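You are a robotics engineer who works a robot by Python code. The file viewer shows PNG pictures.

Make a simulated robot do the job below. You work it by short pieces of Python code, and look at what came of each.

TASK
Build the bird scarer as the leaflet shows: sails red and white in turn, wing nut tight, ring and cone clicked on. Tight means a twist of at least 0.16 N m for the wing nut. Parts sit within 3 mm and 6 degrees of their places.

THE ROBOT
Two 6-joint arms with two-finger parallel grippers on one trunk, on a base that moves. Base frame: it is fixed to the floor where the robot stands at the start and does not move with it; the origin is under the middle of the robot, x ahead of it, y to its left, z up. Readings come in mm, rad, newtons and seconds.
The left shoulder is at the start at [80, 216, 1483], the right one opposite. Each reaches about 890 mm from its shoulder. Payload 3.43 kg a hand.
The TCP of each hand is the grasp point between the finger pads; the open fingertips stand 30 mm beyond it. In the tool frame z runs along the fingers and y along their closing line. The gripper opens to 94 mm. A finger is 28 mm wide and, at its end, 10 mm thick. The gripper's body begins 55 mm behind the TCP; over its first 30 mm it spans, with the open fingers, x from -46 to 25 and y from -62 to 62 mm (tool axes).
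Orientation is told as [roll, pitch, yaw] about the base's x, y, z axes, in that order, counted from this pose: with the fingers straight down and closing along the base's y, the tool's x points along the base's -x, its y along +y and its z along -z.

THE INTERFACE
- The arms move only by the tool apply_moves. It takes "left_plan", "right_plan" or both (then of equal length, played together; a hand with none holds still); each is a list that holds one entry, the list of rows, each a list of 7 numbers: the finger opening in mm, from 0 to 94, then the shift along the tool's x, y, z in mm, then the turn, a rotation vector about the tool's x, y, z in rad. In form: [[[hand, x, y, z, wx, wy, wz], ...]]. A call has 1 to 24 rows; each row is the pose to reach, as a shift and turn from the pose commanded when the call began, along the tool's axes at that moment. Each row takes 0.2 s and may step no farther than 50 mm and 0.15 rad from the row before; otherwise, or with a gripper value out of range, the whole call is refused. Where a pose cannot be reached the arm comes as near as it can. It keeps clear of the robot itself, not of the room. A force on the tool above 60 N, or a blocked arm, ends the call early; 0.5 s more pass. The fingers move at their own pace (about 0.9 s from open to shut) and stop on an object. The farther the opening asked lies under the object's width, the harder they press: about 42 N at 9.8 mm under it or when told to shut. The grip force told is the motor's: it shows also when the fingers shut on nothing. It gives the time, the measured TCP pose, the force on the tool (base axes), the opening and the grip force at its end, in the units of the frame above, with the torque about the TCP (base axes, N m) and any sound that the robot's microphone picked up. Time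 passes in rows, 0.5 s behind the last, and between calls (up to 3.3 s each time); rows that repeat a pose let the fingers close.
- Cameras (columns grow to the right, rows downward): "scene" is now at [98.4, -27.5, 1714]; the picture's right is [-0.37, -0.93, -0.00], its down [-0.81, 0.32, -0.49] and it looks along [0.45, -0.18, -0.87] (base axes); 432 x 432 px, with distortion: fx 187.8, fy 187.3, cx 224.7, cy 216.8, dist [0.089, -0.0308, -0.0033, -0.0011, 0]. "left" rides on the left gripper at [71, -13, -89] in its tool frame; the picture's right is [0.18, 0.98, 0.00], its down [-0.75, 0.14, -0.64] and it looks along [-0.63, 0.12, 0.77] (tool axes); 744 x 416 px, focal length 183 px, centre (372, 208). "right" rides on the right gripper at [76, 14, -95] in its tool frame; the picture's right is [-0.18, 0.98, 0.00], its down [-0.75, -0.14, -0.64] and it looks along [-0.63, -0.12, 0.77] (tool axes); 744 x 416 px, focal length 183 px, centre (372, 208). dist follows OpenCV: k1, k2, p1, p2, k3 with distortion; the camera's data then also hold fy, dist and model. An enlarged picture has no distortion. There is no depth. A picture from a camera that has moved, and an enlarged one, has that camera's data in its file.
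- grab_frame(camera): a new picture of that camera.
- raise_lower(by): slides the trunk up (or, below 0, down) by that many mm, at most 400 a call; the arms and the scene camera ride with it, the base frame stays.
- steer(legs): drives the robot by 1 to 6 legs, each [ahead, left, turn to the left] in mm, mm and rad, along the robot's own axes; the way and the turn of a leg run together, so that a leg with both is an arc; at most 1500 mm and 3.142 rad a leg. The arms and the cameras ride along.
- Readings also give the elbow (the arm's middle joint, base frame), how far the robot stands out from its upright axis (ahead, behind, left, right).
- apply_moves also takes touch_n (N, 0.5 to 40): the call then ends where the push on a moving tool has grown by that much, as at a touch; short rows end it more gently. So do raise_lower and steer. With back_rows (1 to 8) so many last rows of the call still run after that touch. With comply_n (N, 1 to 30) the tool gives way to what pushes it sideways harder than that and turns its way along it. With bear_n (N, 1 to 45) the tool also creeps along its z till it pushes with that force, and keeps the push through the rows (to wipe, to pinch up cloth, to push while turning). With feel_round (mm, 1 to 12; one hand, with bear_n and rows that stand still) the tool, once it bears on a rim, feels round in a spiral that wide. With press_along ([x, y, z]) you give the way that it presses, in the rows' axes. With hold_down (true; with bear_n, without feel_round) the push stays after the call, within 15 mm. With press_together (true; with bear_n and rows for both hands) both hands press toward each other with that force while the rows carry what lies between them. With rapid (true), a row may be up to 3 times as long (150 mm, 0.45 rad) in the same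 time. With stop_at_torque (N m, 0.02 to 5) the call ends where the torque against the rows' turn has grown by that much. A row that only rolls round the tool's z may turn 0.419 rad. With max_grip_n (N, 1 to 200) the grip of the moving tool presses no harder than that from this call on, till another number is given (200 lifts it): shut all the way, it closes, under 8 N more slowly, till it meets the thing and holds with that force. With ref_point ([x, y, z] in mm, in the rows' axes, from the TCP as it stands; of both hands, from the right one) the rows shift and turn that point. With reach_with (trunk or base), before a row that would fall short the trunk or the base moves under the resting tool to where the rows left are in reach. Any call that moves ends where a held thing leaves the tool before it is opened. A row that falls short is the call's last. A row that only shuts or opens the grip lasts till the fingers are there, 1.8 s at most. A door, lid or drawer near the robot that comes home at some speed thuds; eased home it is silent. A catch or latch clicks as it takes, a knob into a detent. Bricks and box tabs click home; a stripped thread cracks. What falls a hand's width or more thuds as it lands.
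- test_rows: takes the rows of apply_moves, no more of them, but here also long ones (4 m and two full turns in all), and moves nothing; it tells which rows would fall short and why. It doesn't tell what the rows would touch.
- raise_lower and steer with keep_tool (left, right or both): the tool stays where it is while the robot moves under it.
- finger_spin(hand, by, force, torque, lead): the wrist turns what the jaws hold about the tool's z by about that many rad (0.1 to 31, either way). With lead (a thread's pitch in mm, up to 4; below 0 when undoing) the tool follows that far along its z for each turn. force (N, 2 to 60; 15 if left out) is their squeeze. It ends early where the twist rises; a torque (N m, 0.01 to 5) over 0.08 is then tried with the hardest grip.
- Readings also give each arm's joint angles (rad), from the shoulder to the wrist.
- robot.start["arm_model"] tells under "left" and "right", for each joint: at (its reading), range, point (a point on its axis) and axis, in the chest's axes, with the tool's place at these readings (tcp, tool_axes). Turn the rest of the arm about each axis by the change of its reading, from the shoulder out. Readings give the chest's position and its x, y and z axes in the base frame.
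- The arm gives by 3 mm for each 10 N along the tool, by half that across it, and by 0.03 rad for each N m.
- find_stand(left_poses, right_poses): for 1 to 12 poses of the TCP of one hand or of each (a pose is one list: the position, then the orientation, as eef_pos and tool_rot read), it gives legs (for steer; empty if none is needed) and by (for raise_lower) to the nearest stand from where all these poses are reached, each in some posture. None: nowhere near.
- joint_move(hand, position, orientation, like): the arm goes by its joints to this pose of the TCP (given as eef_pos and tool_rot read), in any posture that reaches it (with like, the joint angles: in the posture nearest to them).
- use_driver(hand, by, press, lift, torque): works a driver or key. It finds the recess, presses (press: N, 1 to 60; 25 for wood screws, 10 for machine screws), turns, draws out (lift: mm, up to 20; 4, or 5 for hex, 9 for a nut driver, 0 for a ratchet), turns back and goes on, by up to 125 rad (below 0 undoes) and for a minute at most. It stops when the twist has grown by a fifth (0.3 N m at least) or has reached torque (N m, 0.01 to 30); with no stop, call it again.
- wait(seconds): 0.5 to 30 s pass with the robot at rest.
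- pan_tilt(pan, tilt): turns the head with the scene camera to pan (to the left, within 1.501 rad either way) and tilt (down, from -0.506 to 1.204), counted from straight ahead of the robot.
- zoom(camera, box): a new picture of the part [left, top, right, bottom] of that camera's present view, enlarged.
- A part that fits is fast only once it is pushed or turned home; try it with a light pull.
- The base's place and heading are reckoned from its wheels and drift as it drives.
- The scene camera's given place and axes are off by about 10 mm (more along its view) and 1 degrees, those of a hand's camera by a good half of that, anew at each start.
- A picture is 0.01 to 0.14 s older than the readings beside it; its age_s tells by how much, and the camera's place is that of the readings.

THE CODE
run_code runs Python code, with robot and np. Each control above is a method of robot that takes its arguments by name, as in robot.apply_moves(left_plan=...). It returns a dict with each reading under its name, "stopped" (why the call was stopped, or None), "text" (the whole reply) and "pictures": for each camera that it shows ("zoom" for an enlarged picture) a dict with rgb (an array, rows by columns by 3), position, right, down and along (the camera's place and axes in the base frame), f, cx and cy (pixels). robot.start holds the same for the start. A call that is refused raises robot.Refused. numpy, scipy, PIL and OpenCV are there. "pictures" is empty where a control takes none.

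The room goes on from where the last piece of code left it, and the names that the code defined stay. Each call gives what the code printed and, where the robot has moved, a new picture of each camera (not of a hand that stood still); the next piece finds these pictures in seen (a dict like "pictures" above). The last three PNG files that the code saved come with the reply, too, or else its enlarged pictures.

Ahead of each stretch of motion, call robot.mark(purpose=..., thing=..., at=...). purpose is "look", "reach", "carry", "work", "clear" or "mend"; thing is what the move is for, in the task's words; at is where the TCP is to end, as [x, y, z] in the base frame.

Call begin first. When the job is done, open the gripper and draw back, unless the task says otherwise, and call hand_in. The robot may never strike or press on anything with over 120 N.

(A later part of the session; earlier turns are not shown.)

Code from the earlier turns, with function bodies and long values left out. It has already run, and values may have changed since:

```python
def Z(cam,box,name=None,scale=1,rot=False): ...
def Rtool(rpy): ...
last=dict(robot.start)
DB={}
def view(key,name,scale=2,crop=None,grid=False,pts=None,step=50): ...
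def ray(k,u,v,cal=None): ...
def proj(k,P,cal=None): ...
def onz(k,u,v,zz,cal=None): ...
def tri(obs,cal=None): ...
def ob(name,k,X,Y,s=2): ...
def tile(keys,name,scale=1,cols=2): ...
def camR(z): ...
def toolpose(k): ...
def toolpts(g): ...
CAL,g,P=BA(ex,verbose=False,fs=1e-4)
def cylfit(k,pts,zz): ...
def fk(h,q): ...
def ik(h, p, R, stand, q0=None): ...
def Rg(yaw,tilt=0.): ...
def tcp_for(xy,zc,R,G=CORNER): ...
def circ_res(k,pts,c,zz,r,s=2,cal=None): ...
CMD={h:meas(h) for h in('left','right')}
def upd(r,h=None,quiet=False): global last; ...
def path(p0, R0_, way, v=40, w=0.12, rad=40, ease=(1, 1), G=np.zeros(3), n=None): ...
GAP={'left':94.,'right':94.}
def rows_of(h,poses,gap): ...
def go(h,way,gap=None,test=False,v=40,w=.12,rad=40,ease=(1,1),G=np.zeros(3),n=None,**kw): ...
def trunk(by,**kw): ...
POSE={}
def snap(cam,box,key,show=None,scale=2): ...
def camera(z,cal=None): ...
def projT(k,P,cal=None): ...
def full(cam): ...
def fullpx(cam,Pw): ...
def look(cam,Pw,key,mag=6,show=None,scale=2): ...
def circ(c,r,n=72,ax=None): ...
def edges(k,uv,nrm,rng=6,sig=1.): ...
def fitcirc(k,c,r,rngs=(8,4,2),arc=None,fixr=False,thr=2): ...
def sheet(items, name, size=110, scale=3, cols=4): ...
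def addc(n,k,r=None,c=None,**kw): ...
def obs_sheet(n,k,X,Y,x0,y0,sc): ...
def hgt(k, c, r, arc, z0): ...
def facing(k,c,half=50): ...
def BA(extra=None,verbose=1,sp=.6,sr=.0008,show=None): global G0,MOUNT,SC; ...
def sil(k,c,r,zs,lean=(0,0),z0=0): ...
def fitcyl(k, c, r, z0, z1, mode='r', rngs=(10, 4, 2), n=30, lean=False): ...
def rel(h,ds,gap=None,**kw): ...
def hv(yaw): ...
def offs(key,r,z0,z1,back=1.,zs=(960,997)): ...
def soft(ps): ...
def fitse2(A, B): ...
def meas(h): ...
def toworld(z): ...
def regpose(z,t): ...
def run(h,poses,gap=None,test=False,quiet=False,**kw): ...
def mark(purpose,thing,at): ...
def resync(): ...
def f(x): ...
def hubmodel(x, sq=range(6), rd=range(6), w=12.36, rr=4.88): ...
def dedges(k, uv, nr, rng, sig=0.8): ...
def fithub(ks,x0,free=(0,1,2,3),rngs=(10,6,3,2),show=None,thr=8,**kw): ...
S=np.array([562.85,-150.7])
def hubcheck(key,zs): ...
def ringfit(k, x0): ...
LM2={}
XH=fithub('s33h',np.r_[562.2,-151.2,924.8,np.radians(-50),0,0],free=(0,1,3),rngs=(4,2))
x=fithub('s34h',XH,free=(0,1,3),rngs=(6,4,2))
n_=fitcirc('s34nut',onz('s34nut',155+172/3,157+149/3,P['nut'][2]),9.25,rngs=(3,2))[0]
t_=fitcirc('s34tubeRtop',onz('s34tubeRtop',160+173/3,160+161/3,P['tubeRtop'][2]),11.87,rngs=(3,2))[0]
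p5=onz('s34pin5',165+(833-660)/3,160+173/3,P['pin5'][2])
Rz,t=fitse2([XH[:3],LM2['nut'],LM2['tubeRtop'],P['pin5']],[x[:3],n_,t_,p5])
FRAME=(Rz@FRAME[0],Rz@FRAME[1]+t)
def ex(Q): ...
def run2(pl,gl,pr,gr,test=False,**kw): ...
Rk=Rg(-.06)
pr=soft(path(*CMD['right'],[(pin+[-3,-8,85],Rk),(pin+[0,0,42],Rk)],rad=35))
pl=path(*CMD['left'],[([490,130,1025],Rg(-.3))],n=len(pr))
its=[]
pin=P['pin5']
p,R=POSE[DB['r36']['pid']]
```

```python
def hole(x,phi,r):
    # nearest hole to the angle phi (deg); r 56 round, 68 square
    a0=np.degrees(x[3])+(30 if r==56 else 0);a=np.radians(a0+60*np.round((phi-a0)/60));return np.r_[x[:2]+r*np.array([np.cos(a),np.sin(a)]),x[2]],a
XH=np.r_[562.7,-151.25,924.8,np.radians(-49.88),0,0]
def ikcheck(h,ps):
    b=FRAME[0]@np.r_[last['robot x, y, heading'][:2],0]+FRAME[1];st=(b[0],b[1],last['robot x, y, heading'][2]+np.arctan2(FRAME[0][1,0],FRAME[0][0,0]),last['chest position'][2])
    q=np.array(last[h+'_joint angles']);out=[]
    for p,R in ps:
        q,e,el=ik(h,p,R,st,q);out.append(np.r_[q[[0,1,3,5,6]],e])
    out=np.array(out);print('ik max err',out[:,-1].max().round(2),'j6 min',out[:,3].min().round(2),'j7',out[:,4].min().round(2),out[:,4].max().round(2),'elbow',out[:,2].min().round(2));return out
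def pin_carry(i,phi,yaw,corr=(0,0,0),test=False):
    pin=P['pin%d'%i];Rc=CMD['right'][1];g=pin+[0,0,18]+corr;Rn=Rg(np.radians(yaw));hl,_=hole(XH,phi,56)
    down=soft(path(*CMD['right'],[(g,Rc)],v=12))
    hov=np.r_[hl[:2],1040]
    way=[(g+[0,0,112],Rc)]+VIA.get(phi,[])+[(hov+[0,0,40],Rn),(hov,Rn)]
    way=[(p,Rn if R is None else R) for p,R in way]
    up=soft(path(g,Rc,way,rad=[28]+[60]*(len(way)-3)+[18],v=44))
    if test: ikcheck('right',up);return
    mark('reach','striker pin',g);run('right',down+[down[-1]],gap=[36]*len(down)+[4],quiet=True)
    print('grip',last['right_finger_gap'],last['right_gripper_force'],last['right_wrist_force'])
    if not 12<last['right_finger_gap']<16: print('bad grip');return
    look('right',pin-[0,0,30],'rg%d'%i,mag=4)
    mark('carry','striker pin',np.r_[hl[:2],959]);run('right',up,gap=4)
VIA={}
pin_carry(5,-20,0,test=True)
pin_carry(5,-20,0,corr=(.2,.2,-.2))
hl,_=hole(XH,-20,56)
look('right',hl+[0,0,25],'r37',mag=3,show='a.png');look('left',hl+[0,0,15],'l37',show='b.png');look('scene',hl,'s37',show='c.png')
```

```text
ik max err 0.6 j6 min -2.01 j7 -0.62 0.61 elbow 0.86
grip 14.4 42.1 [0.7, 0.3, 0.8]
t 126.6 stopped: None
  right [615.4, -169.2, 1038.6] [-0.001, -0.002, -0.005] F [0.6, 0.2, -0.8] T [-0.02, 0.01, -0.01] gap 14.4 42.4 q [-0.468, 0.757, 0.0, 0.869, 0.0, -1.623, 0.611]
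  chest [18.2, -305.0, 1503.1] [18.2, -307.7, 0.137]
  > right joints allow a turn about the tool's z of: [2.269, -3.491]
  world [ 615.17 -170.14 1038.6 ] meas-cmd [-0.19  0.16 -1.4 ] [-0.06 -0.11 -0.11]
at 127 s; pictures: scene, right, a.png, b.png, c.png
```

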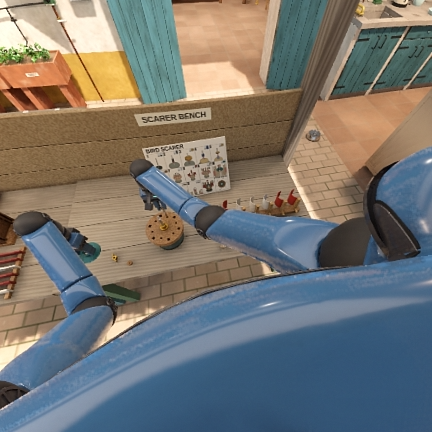

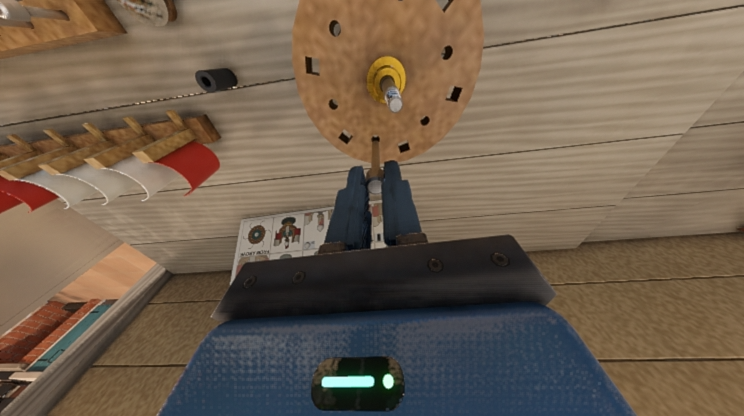

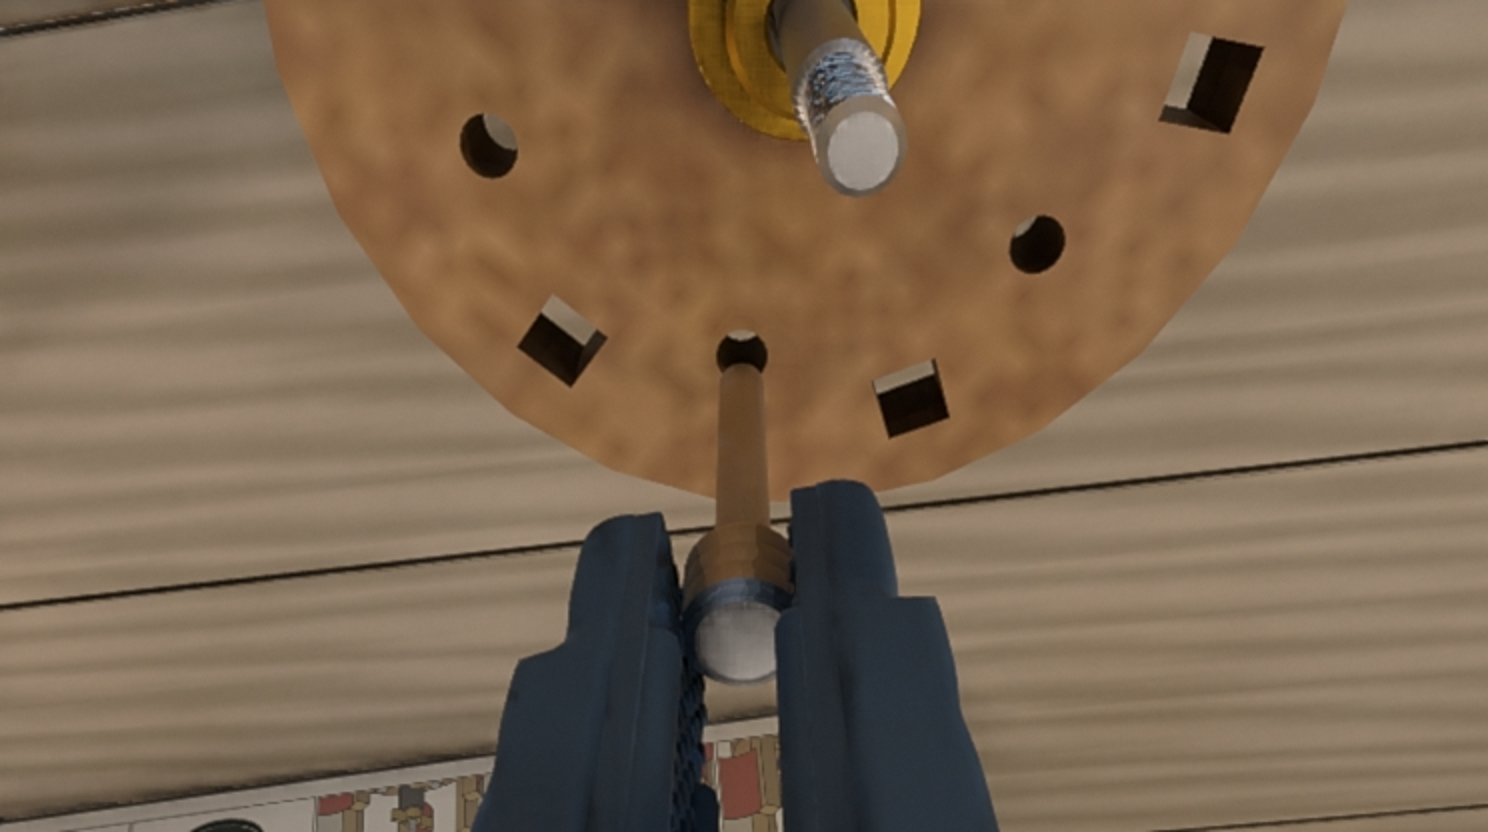

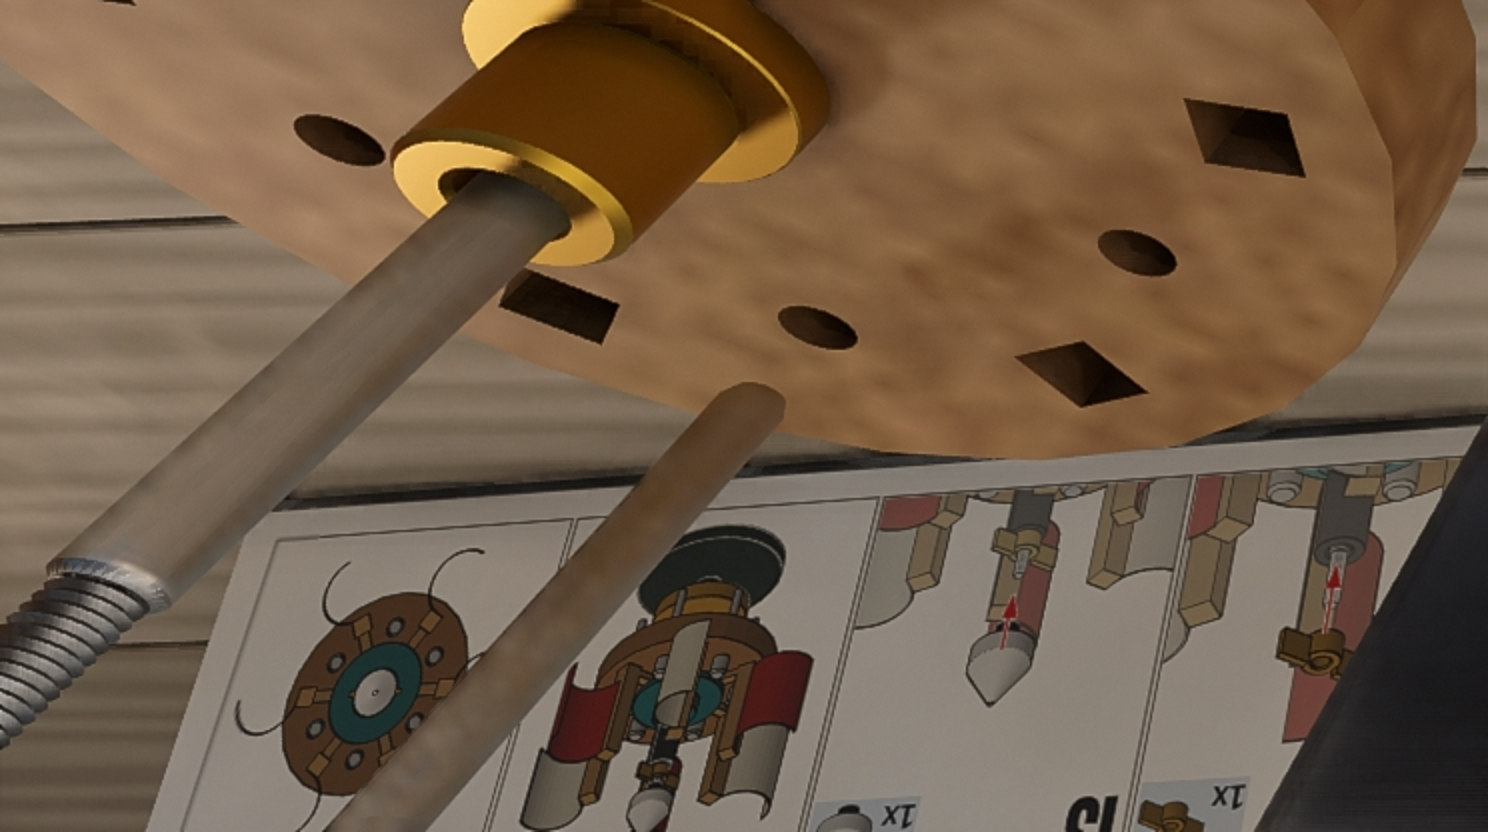

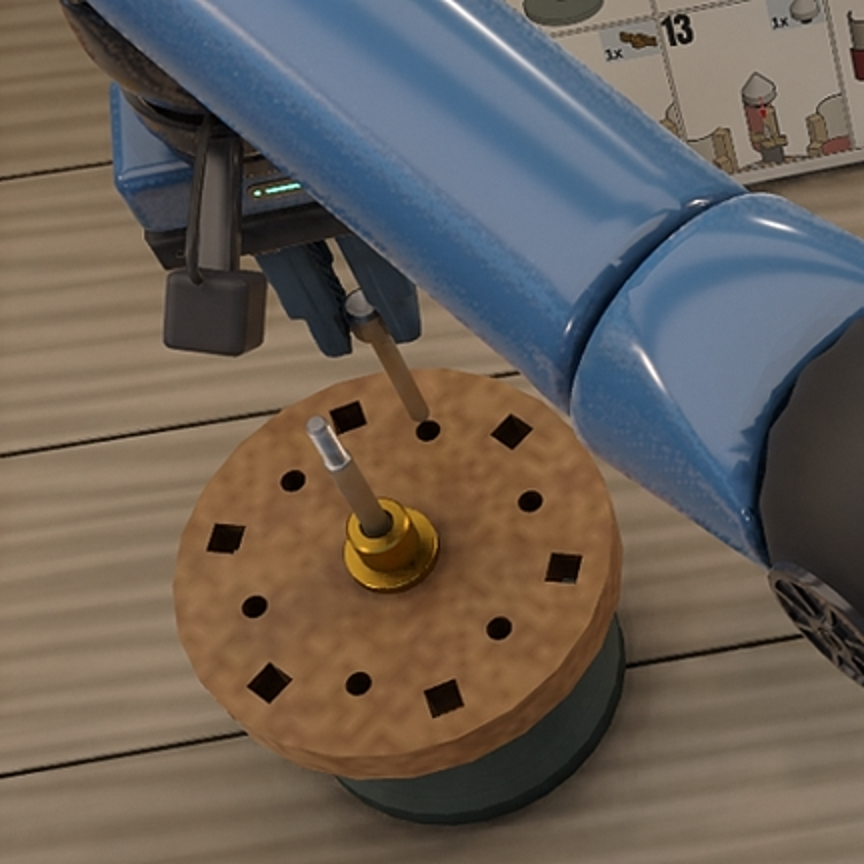

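```python
NS=[40]
def pin_offset(phi,cams=('right','left','scene'),ztip=None):
    NS[0]+=1;hl,_=hole(XH,phi,56);p,R=meas('right');ztip=ztip or p[2]-100;A=[];b=[];its=[]
    for cam in cams:
        k='%s%d'%(cam[0],NS[0])
        if cam=='right': snap('right',[225,0,535,173],k+'h');look(cam,np.r_[hl[:2],ztip+15],k)
        elif cam=='left': look(cam,np.r_[S,930],k+'h',mag=4.5);look(cam,np.r_[hl[:2],ztip+15],k)
        else: look(cam,np.r_[S,945],k);DB[k+'h']=DB[k]
        x=fithub(k+'h',XH,free=(0,1,2,3) if cam=='right' else (0,1,3),rngs=(6,3,2));hk,_=hole(x,phi,56)
        c,r,ln,e,pts=fitcyl(k,p if cam=='right' else hk,4,ztip+4,ztip+(24 if cam=='right' else 40),lean=cam!='right',rngs=(6,3,2) if cam!='scene' else (3,2))
        d=hk[:2]-camera(k)[0][:2];d/=np.linalg.norm(d);t=np.array([-d[1],d[0]]);print('  ',cam,'t',t,'off %.2f r %.2f lean %.2f e %.2f'%(t@(c-hk[:2]),r,ln,e))
        if abs(r-4)<.35 and e<.4: w=.5 if cam=='scene' else 1;A.append(t*w);b.append(w*t@(c-hk[:2]))
        if cam=='right': print('   kin offset',POSE[DB[k]['pid']][0][:2]-hk[:2],'height',POSE[DB[k]['pid']][0][2]-x[2]);kin=POSE[DB[k]['pid']][0][:2]-hk[:2]
        m=np.r_[hk[:2],ztip+12];its.append((k,m,[pts,circ(hk,4.88)],k,int(np.ptp(proj(k,np.vstack([pts,hk])),axis=0).max()*1.3+40)))
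    sheet(its,'a.png',scale=4)
    o=np.linalg.lstsq(np.vstack(A+[.2*np.eye(2)]),np.r_[b,.2*kin],rcond=None)[0];print('offset',o);return o
print('tip',tri([('l37',757/2,400/2),('r37',741/2,380/2)]))
o=pin_offset(-20)
```

```text
tip (array([ 614.65, -170.5 ,  937.11]), array([0.87, 0.87]))
hub [ 561.35 -151.61  924.77] ang -49.94 tilt [0. 0.] n 104 med 0.15
   right t [0.17 0.98] off -0.03 r 4.00 lean 0.00 e 0.11
   kin offset [1.04 0.08] height 114.8667810171521
hub [ 562.55 -151.23  924.8 ] ang -49.89 tilt [0. 0.] n 167 med 0.12
   left t [0.82 0.57] off 0.21 r 3.97 lean -0.29 e 0.09
hub [ 561.94 -151.49  924.8 ] ang -49.97 tilt [0. 0.] n 168 med 0.08
   scene t [-0.28  0.96] off -0.34 r 3.88 lean 0.23 e 0.06
offset [ 0.41 -0.14]
at 127 s; pictures: a.png
```

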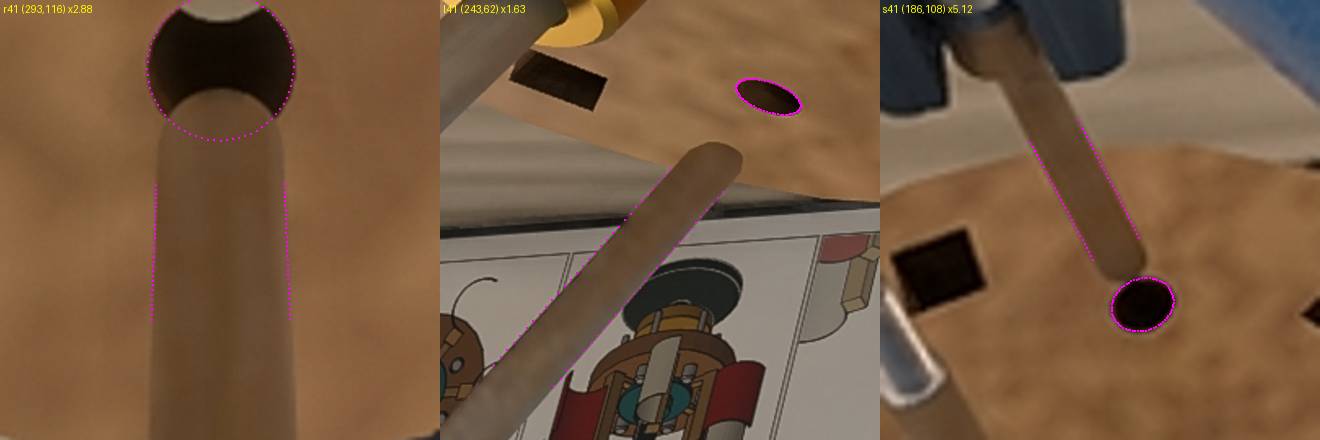

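```python
def pin_insert(o,height):
    D=height-35.0
    zs=[-4]+list(np.linspace(-11,-D+6,8))+[-D+2,-D]
    mark('carry','striker pin',CMD['right'][0]-[0,0,D])
    return rel('right',[[-o[0],-o[1],z] for z in zs],gap=4,touch_n=6)
pin_insert(o,114.9);
look('left',CMD['right'][0]-[0,0,20],'l42',mag=4,show='a.png');look('scene',CMD['right'][0]+[-30,0,20],'s42',show='b.png')
```

```text
t 130.5 stopped: None
  right [615.4, -168.6, 959.8] [-0.001, -0.002, -0.005] F [1.4, -0.9, -0.2] T [-0.02, -0.04, 0.0] gap 14.4 42.5 q [-0.469, 0.911, 0.0, 0.311, -0.002, -1.22, 0.614]
  chest [18.3, -305.2, 1503.1] [18.2, -307.7, 0.137]
  > right joints allow a turn about the tool's z of: [2.269, -3.491]
  world [ 615.17 -169.54  959.8 ] meas-cmd [ 0.22  0.61 -0.3 ] [-0.06 -0.11 -0.11]
at 131 s; pictures: scene, right, a.png, b.png
```

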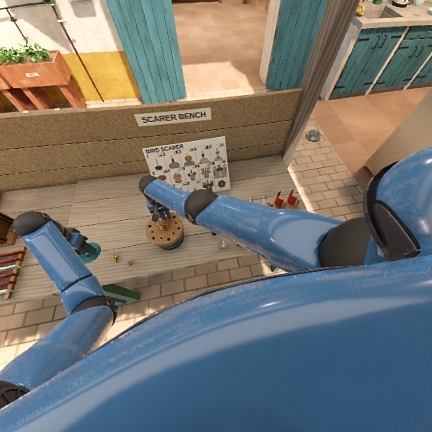

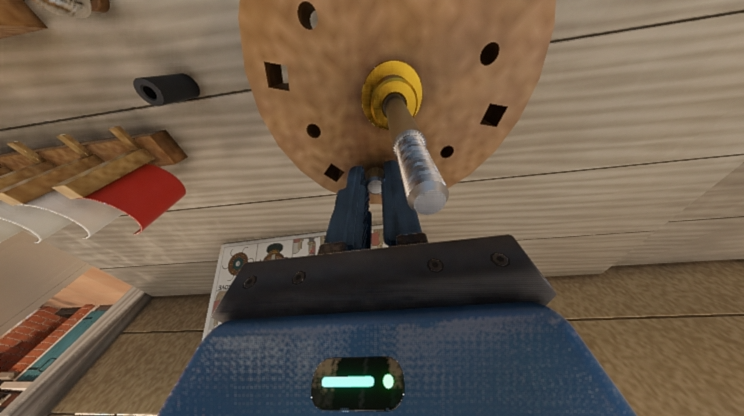

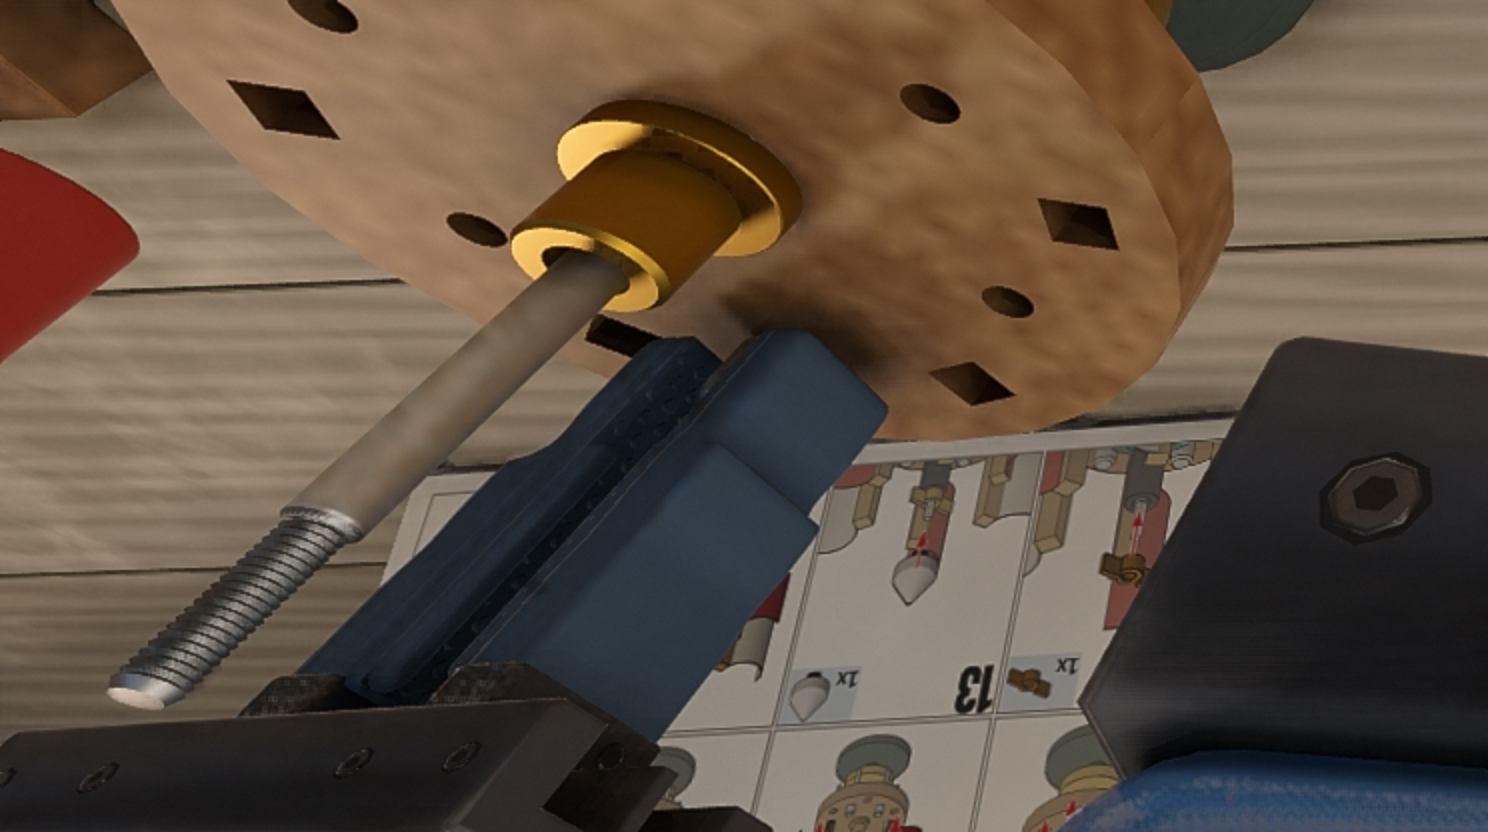

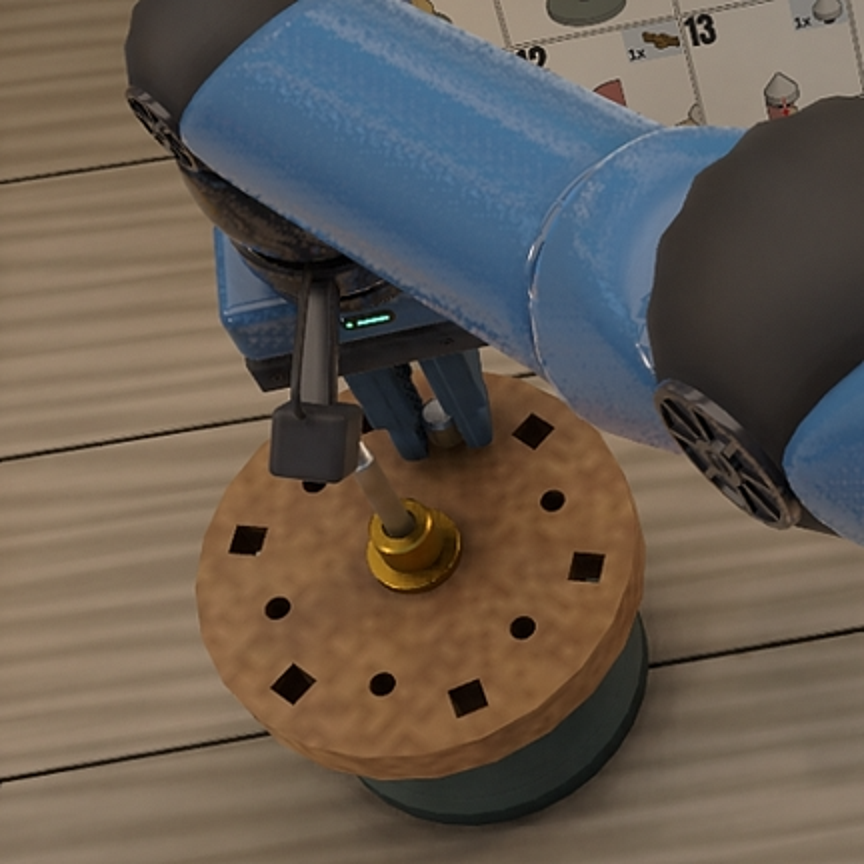

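```python
for phi,yaw in((40,20),(100,60)):
    hl,_=hole(XH,phi,56);ps=[(np.r_[hl[:2],z],Rg(np.radians(yaw))) for z in(1040,1000,980,960)]
    run('right',ps,gap=4,test=True);print(ikcheck('right',ps).round(2))
print(last['trunk travel left (down, up)'])
```

```text
4 rows: right hand would fall short: row 2, 3, 4 (row 2: the arm is stretched; short by 10.0 mm and 0.0 rad; the last pose is in reach with the trunk moved by -50.0 mm; with reach_with the robot looks for a place from which the rows are in reach)
ik max err 17.93 j6 min -1.48 j7 0.34 0.34 elbow 0.22
[[-0.55  0.91  0.57 -1.48  0.34  0.  ]
 [-0.55  1.02  0.22 -1.22  0.34  4.19]
 [-0.55  0.99  0.22 -1.17  0.34 10.82]
 [-0.55  0.96  0.22 -1.12  0.34 17.93]]
4 rows: every row is in reach
ik max err 0.67 j6 min -1.62 j7 -0.27 -0.27 elbow 0.22
[[-0.63  0.76  0.86 -1.62 -0.27  0.  ]
 [-0.63  0.79  0.68 -1.47 -0.27  0.  ]
 [-0.63  0.83  0.54 -1.37 -0.27  0.  ]
 [-0.63  0.95  0.22 -1.17 -0.27  0.67]]
[-834.0, 6.0]
at 131 s; pictures: scene
```

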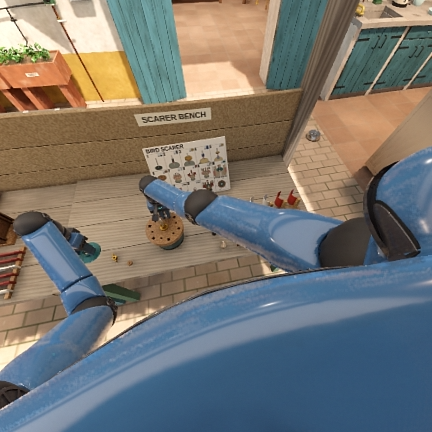

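```python
def pin_fetch(i,lift=58,via=(),yaw=-.06,test=False,opened=False):
    p0,Rc=CMD['right'];pin=P['pin%d'%i];Rn=Rg(yaw)
    way=([(p0+[0,0,lift],Rc)] if lift else [])+[(np.array(v,float),Rc if R is None else R) for v,R in via]+[(pin+[4,12,85],Rn),(pin+[0,0,42],Rn)]
    ps=([] if opened else [CMD['right']])+soft(path(p0,Rc,way,rad=[26]+[50]*(len(way)-3)+[30] if lift else 50,v=44))
    if test: print(len(ps));ikcheck('right',ps);return
    if not opened: mark('clear','striker pin',p0+[0,0,lift])
    mark('reach','striker pin',pin+[0,0,18])
    run('right',ps,gap=[28]+[34]*(len(ps)-1))
    k='rp%d'%i;look('right',pin,k,mag=6);c,r,e=fitcirc(k,pin,6.,rngs=(8,4,2));a=fitcyl(k,c,7.5,872,883,rngs=(6,3,2))
    p=POSE[DB[k]['pid']][0];print('pin seen',c-pin,r,e,'side',a[0]-pin[:2],a[1],'pose-cmd',p-CMD['right'][0])
    sheet([(k,c,[circ(c,r),a[4]],k,220)],'b.png')
    if e>.6 or abs(a[1]-7.5)>.3 or np.linalg.norm(a[0]-pin[:2])>3: return None
    corr=np.r_[a[0]-pin[:2],0]-.7*(p-CMD['right'][0]);print('corr',corr);return corr
corr=pin_fetch(4)
if corr is not None:
    pin_carry(4,280,-42,corr=corr,test=True);pin_carry(4,280,-42,corr=corr);o=pin_offset(280)
```

```text
t 135.4 stopped: None
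  right [427.6, -702.3, 929.9] [0.003, 0.002, -0.058] F [-0.4, 0.4, -0.4] T [-0.01, -0.02, 0.0] gap 34.5 0.1 q [0.709, 0.005, 0.0, 1.667, 0.002, -1.674, -0.511]
  chest [18.0, -305.5, 1503.1] [18.1, -307.7, 0.137]
  > right joints allow a turn about the tool's z of: [3.491, -2.443]
  world [ 429.05 -703.83  929.9 ] meas-cmd [ 0.32 -0.85  2.08] [0.18 0.1  0.29]
pin seen [-0.22 -0.22  0.  ] 6.023893537256771 0.12668207714952134 side [-0.28 -0.49] 7.690482642137617 pose-cmd [ 0.41 -0.44  1.94]
corr [-0.57 -0.18 -1.35]
ik max err 3.21 j6 min -2.01 j7 -0.5 1.34 elbow 1.23
grip 14.3 39.9 [0.5, 0.8, 0.2]
t 140.2 stopped: None
  right [480.0, -519.8, 1039.2] [0.001, -0.007, -0.308] F [0.7, 0.9, -0.2] T [0.0, -0.01, -0.03] gap 14.3 39.6 q [0.171, 0.031, 0.0, 1.984, -0.002, -2.007, 0.276]
  chest [18.3, -304.9, 1503.1] [18.2, -307.7, 0.137]
  > right hand out of reach, approached as far as the arm can: row 9 (row 9: joint 5 at its end (1 is at the shoulder); short by 42.0 mm and 0.052 rad)
  > right joints allow a turn about the tool's z of: [2.618, -3.142]
  world [ 480.88 -521.16 1039.2 ] meas-cmd [ -91.66 -314.78   -0.8 ] [-0.15 -0.38 24.53]
r42 out of view [798.48  66.99]
numpy/_core/fromnumeric.py:3860: RuntimeWarning: Mean of empty slice.
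  return _methods._mean(a, axis=axis, dtype=dtype,
numpy/_core/_methods.py:144: RuntimeWarning: invalid value encountered in scalar divide
  ret = ret.dtype.type(ret / rcount)
hub [ 562.7  -151.25  924.8 ] ang -49.88 tilt [0. 0.] n 0 med nan
Traceback (most recent call last):
  File "code74", line 16, in <module>
    pin_carry(4,280,-42,corr=corr,test=True);pin_carry(4,280,-42,corr=corr);o=pin_offset(280)
                                                                              ~~~~~~~~~~^^^^^
  File "code71", line 10, in pin_offset
    c,r,ln,e,pts=fitcyl(k,p if cam=='right' else hk,4,ztip+4,ztip+(24 if cam=='right' else 40),lean=cam!='right',rngs=(6,3,2) if cam!='scene' else (3,2))
                 ~~~~~~^^^^^^^^^^^^^^^^^^^^^^^^^^^^^^^^^^^^^^^^^^^^^^^^^^^^^^^^^^^^^^^^^^^^^^^^^^^^^^^^^^^^^^^^^^^^^^^^^^^^^^^^^^^^^^^^^^^^^^^^^^^^^^^^^^
  File "code27", line 12, in fitcyl
    o=camera(k)[0];d=np.array(c[:2])-o[:2];d/=np.linalg.norm(d);t=np.array([-d[1],d[0]]);zs=np.linspace(z0,z1,n);c=np.array(c[:2],float)
      ~~~~~~^^^
  File "code16", line 22, in camera
    if isinstance(z,str): z=DB[z]
                            ~~^^^
KeyError: 'r42'
at 140 s; pictures: scene, right, b.png
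```

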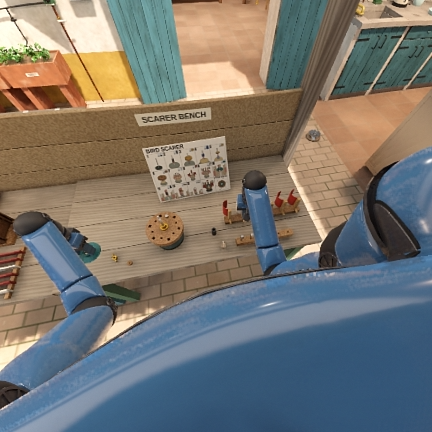

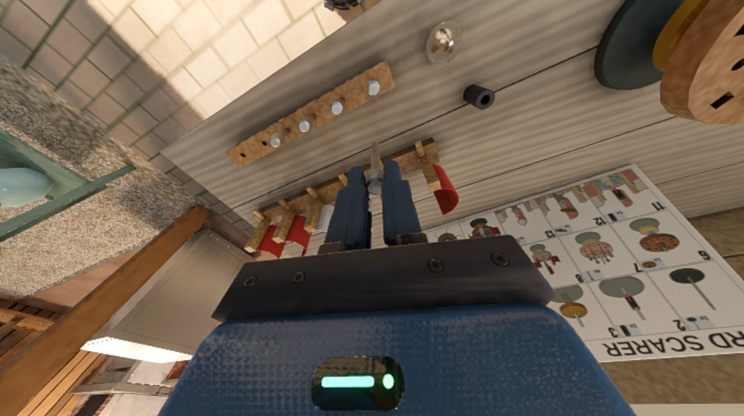

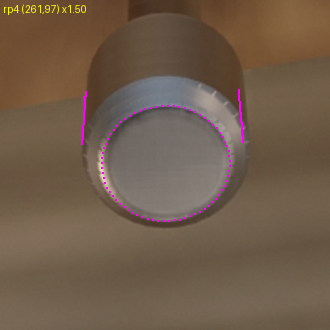

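```python
_run=run
def run(h,poses,gap=None,test=False,quiet=False,check=True,**kw):
    if not test and check:
        t=robot.test_rows(**{h+'_plan':[rows_of(h,poses,GAP[h] if gap is None else gap)]})['text']
        if 'every row is in reach' not in t: raise RuntimeError(t)
    r=_run(h,poses,gap,test,quiet,**kw)
    if not test and 'out of reach' in r['text']:
        z=full(h);CMD[h]=POSE[z['pid']];raise RuntimeError('fell short')
    return r
z=full('right');CMD['right']=POSE[z['pid']]
hl,_=hole(XH,280,56);Rn=Rg(np.radians(-42));hov=np.r_[hl[:2],1040]
ps=soft(path(*CMD['right'],[([520,-410,1040],Rg(-.45)),(hov+[0,0,30],Rn),(hov,Rn)],rad=[50,16],v=44))
ikcheck('right',ps);mark('carry','striker pin',np.r_[hl[:2],959]);run('right',ps,gap=4);o=pin_offset(280)
```

```text
ik max err 0.0 j6 min -2.0 j7 0.33 1.34 elbow 1.23
t 143.7 stopped: None
  right [574.7, -209.1, 1040.2] [0.004, 0.0, -0.737] F [-0.3, -0.8, -1.4] T [0.01, 0.02, 0.0] gap 14.3 40.6 q [-0.45, 0.548, 0.0, 1.243, 0.002, -1.787, 1.328]
  chest [18.1, -304.9, 1503.1] [18.2, -307.7, 0.137]
  > right joints allow a turn about the tool's z of: [1.571, -4.189]
  world [ 574.6  -210.17 1040.2 ] meas-cmd [ 2.06 -3.79  0.2 ] [ 0.17 -0.15 -0.05]
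hub [ 562.1  -152.17  924.49] ang -49.37 tilt [0. 0.] n 115 med 0.15
   right t [0.77 0.63] off -0.99 r 3.94 lean 0.00 e 0.24
   kin offset [ 1.98 -3.63] height 115.43435122738379
hub [ 562.66 -151.34  924.8 ] ang -49.4 tilt [0. 0.] n 156 med 0.12
   left t [0.9  0.44] off 0.01 r 3.92 lean 0.29 e 0.06
hub [ 562.05 -151.61  924.8 ] ang -49.52 tilt [0. 0.] n 153 med 0.1
   scene t [-0.23  0.97] off 2.00 r 2.30 lean -2.90 e 0.25
offset [ 1.88 -3.83]
at 144 s; pictures: scene, right, a.png
```

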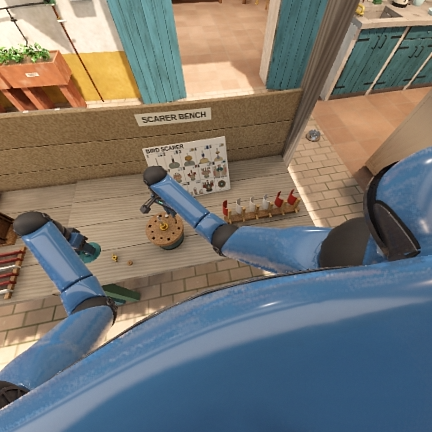

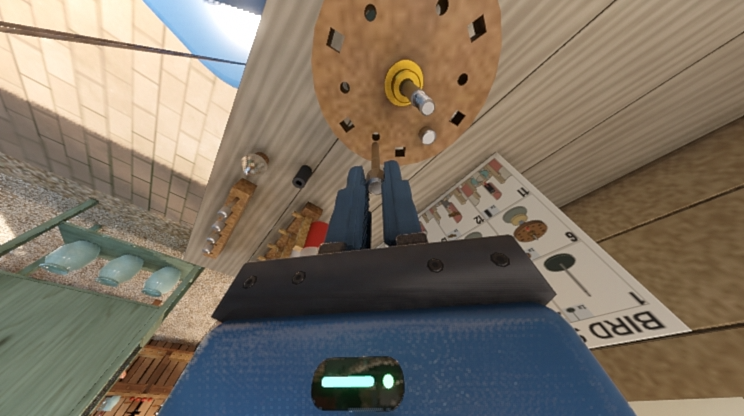

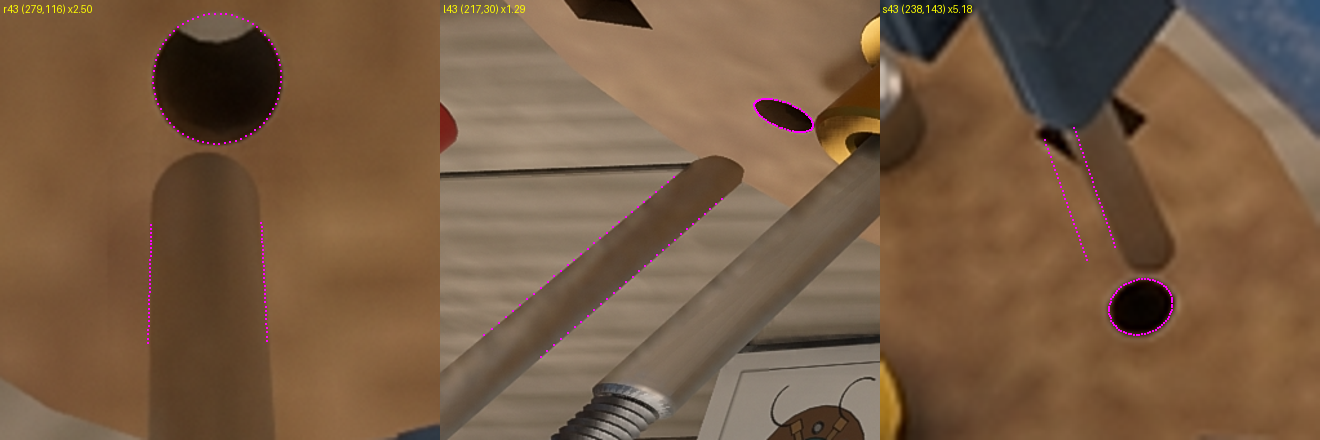

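```python
CMD['right']=(CMD['right'][0]+[1.8,-3.5,0],CMD['right'][1])
def pin_insert(o,height):
    D=height-35.0
    zs=([-2,-5] if np.linalg.norm(o)>1.5 else [-4])+list(np.linspace(-11,-D+6,8))+[-D+2,-D]
    mark('carry','striker pin',CMD['right'][0]-[0,0,D])
    return rel('right',[[-o[0],-o[1],z] for z in zs],gap=4,touch_n=6)
r=pin_insert(o,115.2)
```

```text
t 147.7 stopped: None
  right [572.0, -204.4, 958.9] [0.004, 0.0, -0.737] F [0.5, -0.4, 0.0] T [0.03, -0.01, 0.01] gap 14.3 40.1 q [-0.461, 0.555, 0.0, 0.977, 0.002, -1.527, 1.339]
  chest [18.2, -305.2, 1503.1] [18.2, -307.7, 0.137]
  > right joints allow a turn about the tool's z of: [1.571, -4.189]
  world [ 571.88 -205.47  958.9 ] meas-cmd [-0.58  0.58 -0.9 ] [ 0.17 -0.15 -0.05]
at 148 s; pictures: scene, right
```

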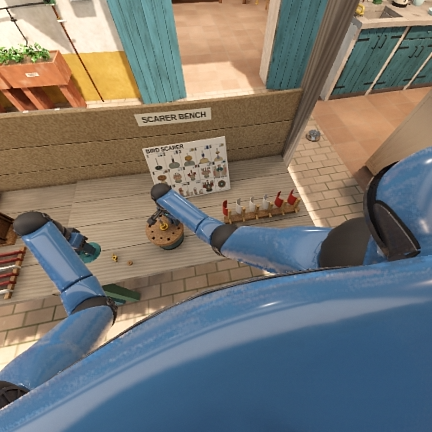

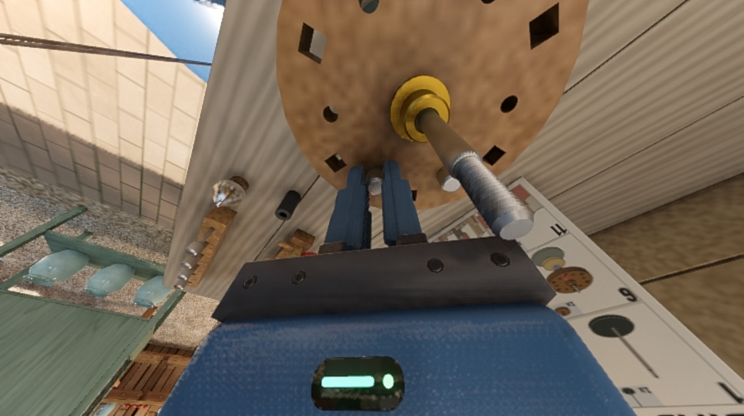

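```python
def pin_carry(i,phi,yaw,corr=(0,0,0),via=(),over=28):
    pin=P['pin%d'%i];Rc=CMD['right'][1];g=pin+[0,0,18]+corr;Rn=Rg(np.radians(yaw));hl,_=hole(XH,phi,56)
    down=soft(path(*CMD['right'],[(g,Rc)],v=12));hov=np.r_[hl[:2],1040]
    y0=-.06;pts=[np.array(v,float) for v in via]+[hov+[0,0,over]]
    L=np.cumsum(np.linalg.norm(np.diff(np.array([g]+pts)[:,:2],axis=0),axis=1))
    way=[(g+[0,0,112],Rc)]+[(p,Rg(y0+(np.radians(yaw)-y0)*l/L[-1])) for p,l in zip(pts,L)]+[(hov,Rn)]
    up=soft(path(g,Rc,way,rad=[28]+[60]*(len(way)-3)+[14],v=44))
    q=ikcheck('right',up);assert q[:,-1].max()<.01 and q[:,3].min()>-2.0
    mark('reach','striker pin',g);run('right',down+[down[-1]],gap=[34]*len(down)+[4],quiet=True)
    print('grip',last['right_finger_gap'],last['right_gripper_force'],last['right_wrist_force'])
    assert 12<last['right_finger_gap']<16
    mark('carry','striker pin',np.r_[hl[:2],959]);run('right',up,gap=4)
def hubnow(cam='left'):
    global XH
    NS[0]+=1;k='h%d'%NS[0];look(cam,np.r_[S,930],k,mag=4.5 if cam=='left' else 6);XH=fithub(k,XH,free=(0,1,3),rngs=(8,4,2));return k
corr=pin_fetch(3,lift=50)
hubnow()
if corr is not None:
    pin_carry(3,220,40,corr=corr,via=[(485,-370,1028)]);o=pin_offset(220)
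```

```text
t 151.8 stopped: None
  right [428.5, -651.5, 926.3] [0.0, 0.0, -0.063] F [-0.4, 0.7, 0.1] T [-0.03, 0.02, 0.01] gap 34.6 0.0 q [0.579, -0.063, 0.0, 1.73, 0.002, -1.667, -0.377]
  chest [17.9, -305.1, 1503.1] [18.2, -307.7, 0.137]
  > right joints allow a turn about the tool's z of: [3.316, -2.618]
  world [ 429.79 -653.02  926.3 ] meas-cmd [-1.88 -0.07 -1.46] [0.   0.   0.01]
pin seen [-0.2 -0.5  0. ] 6.00945875706588 0.17096291978270808 side [-0.28 -0.82] 7.653404665985033 pose-cmd [-2.09  0.2  -1.66]
corr [ 1.19 -0.96  1.16]
hub [ 562.68 -151.52  924.8 ] ang -49.69 tilt [0. 0.] n 144 med 0.14
ik max err 0.0 j6 min -1.97 j7 -0.37 0.01 elbow 1.38
grip 14.4 39.9 [-0.4, 0.7, -0.3]
t 157.7 stopped: None
  right [521.5, -184.7, 1038.8] [-0.001, 0.004, 0.696] F [-0.1, -0.5, -0.2] T [0.0, -0.03, -0.03] gap 14.4 39.2 q [-0.548, 0.464, 0.0, 1.379, 0.0, -1.847, -0.009]
  chest [18.3, -304.8, 1503.1] [18.1, -307.7, 0.137]
  > right joints allow a turn about the tool's z of: [2.967, -2.967]
  world [ 521.32 -185.93 1038.8 ] meas-cmd [ 1.35  1.82 -1.2 ] [-0.19  0.14  0.06]
hub [ 562.35 -151.65  924.23] ang -49.81 tilt [0. 0.] n 62 med 0.19
   right t [-0.5   0.87] off 0.22 r 4.04 lean 0.00 e 0.22
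   kin offset [1.74 1.94] height 114.77101031096913
hub [ 562.67 -151.16  924.8 ] ang -49.7 tilt [0. 0.] n 140 med 0.19
   left t [0.94 0.34] off 0.65 r 4.01 lean 0.11 e 0.21
hub [ 562.09 -151.56  924.8 ] ang -49.81 tilt [0. 0.] n 93 med 0.1
   scene t [-0.3   0.95] off 0.15 r 3.81 lean 0.12 e 0.07
offset [0.55 0.55]
at 158 s; pictures: scene, right, b.png, a.png
```

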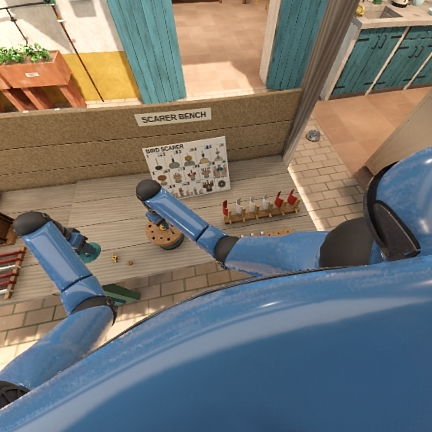

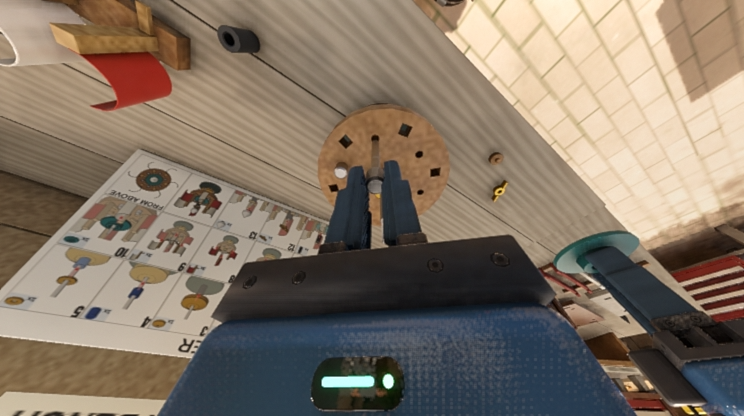

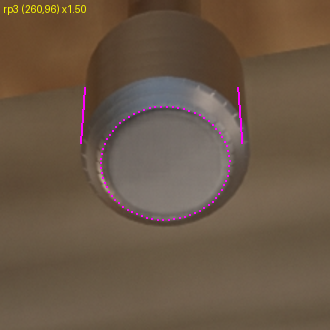

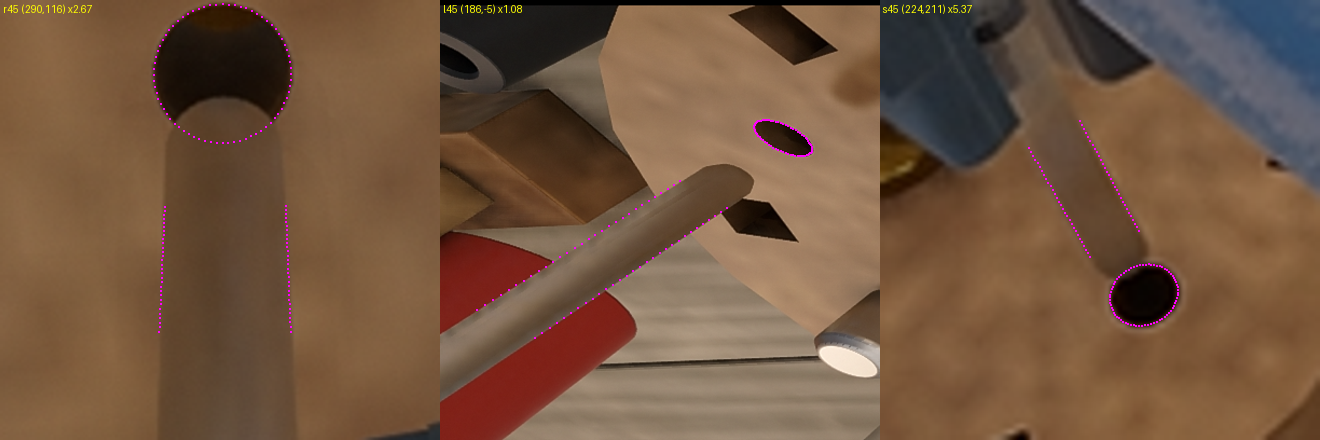

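```python
r=pin_insert(o,114.5)
look('left',np.r_[S,1020],'l46',mag=4,show='a.png')
```

```text
t 161.5 stopped: None
  right [519.6, -186.1, 960.8] [0.0, -0.004, 0.696] F [2.2, 1.0, 0.3] T [0.02, -0.1, 0.03] gap 14.4 39.8 q [-0.548, 0.445, 0.0, 1.162, 0.0, -1.604, -0.009]
  chest [18.3, -305.8, 1502.0] [18.2, -307.7, 0.137]
  > right joints allow a turn about the tool's z of: [2.967, -2.967]
  world [ 519.43 -187.34  960.8 ] meas-cmd [-0.    0.96  0.3 ] [ 0.15 -0.18  0.06]
at 162 s; pictures: scene, right, a.png
```

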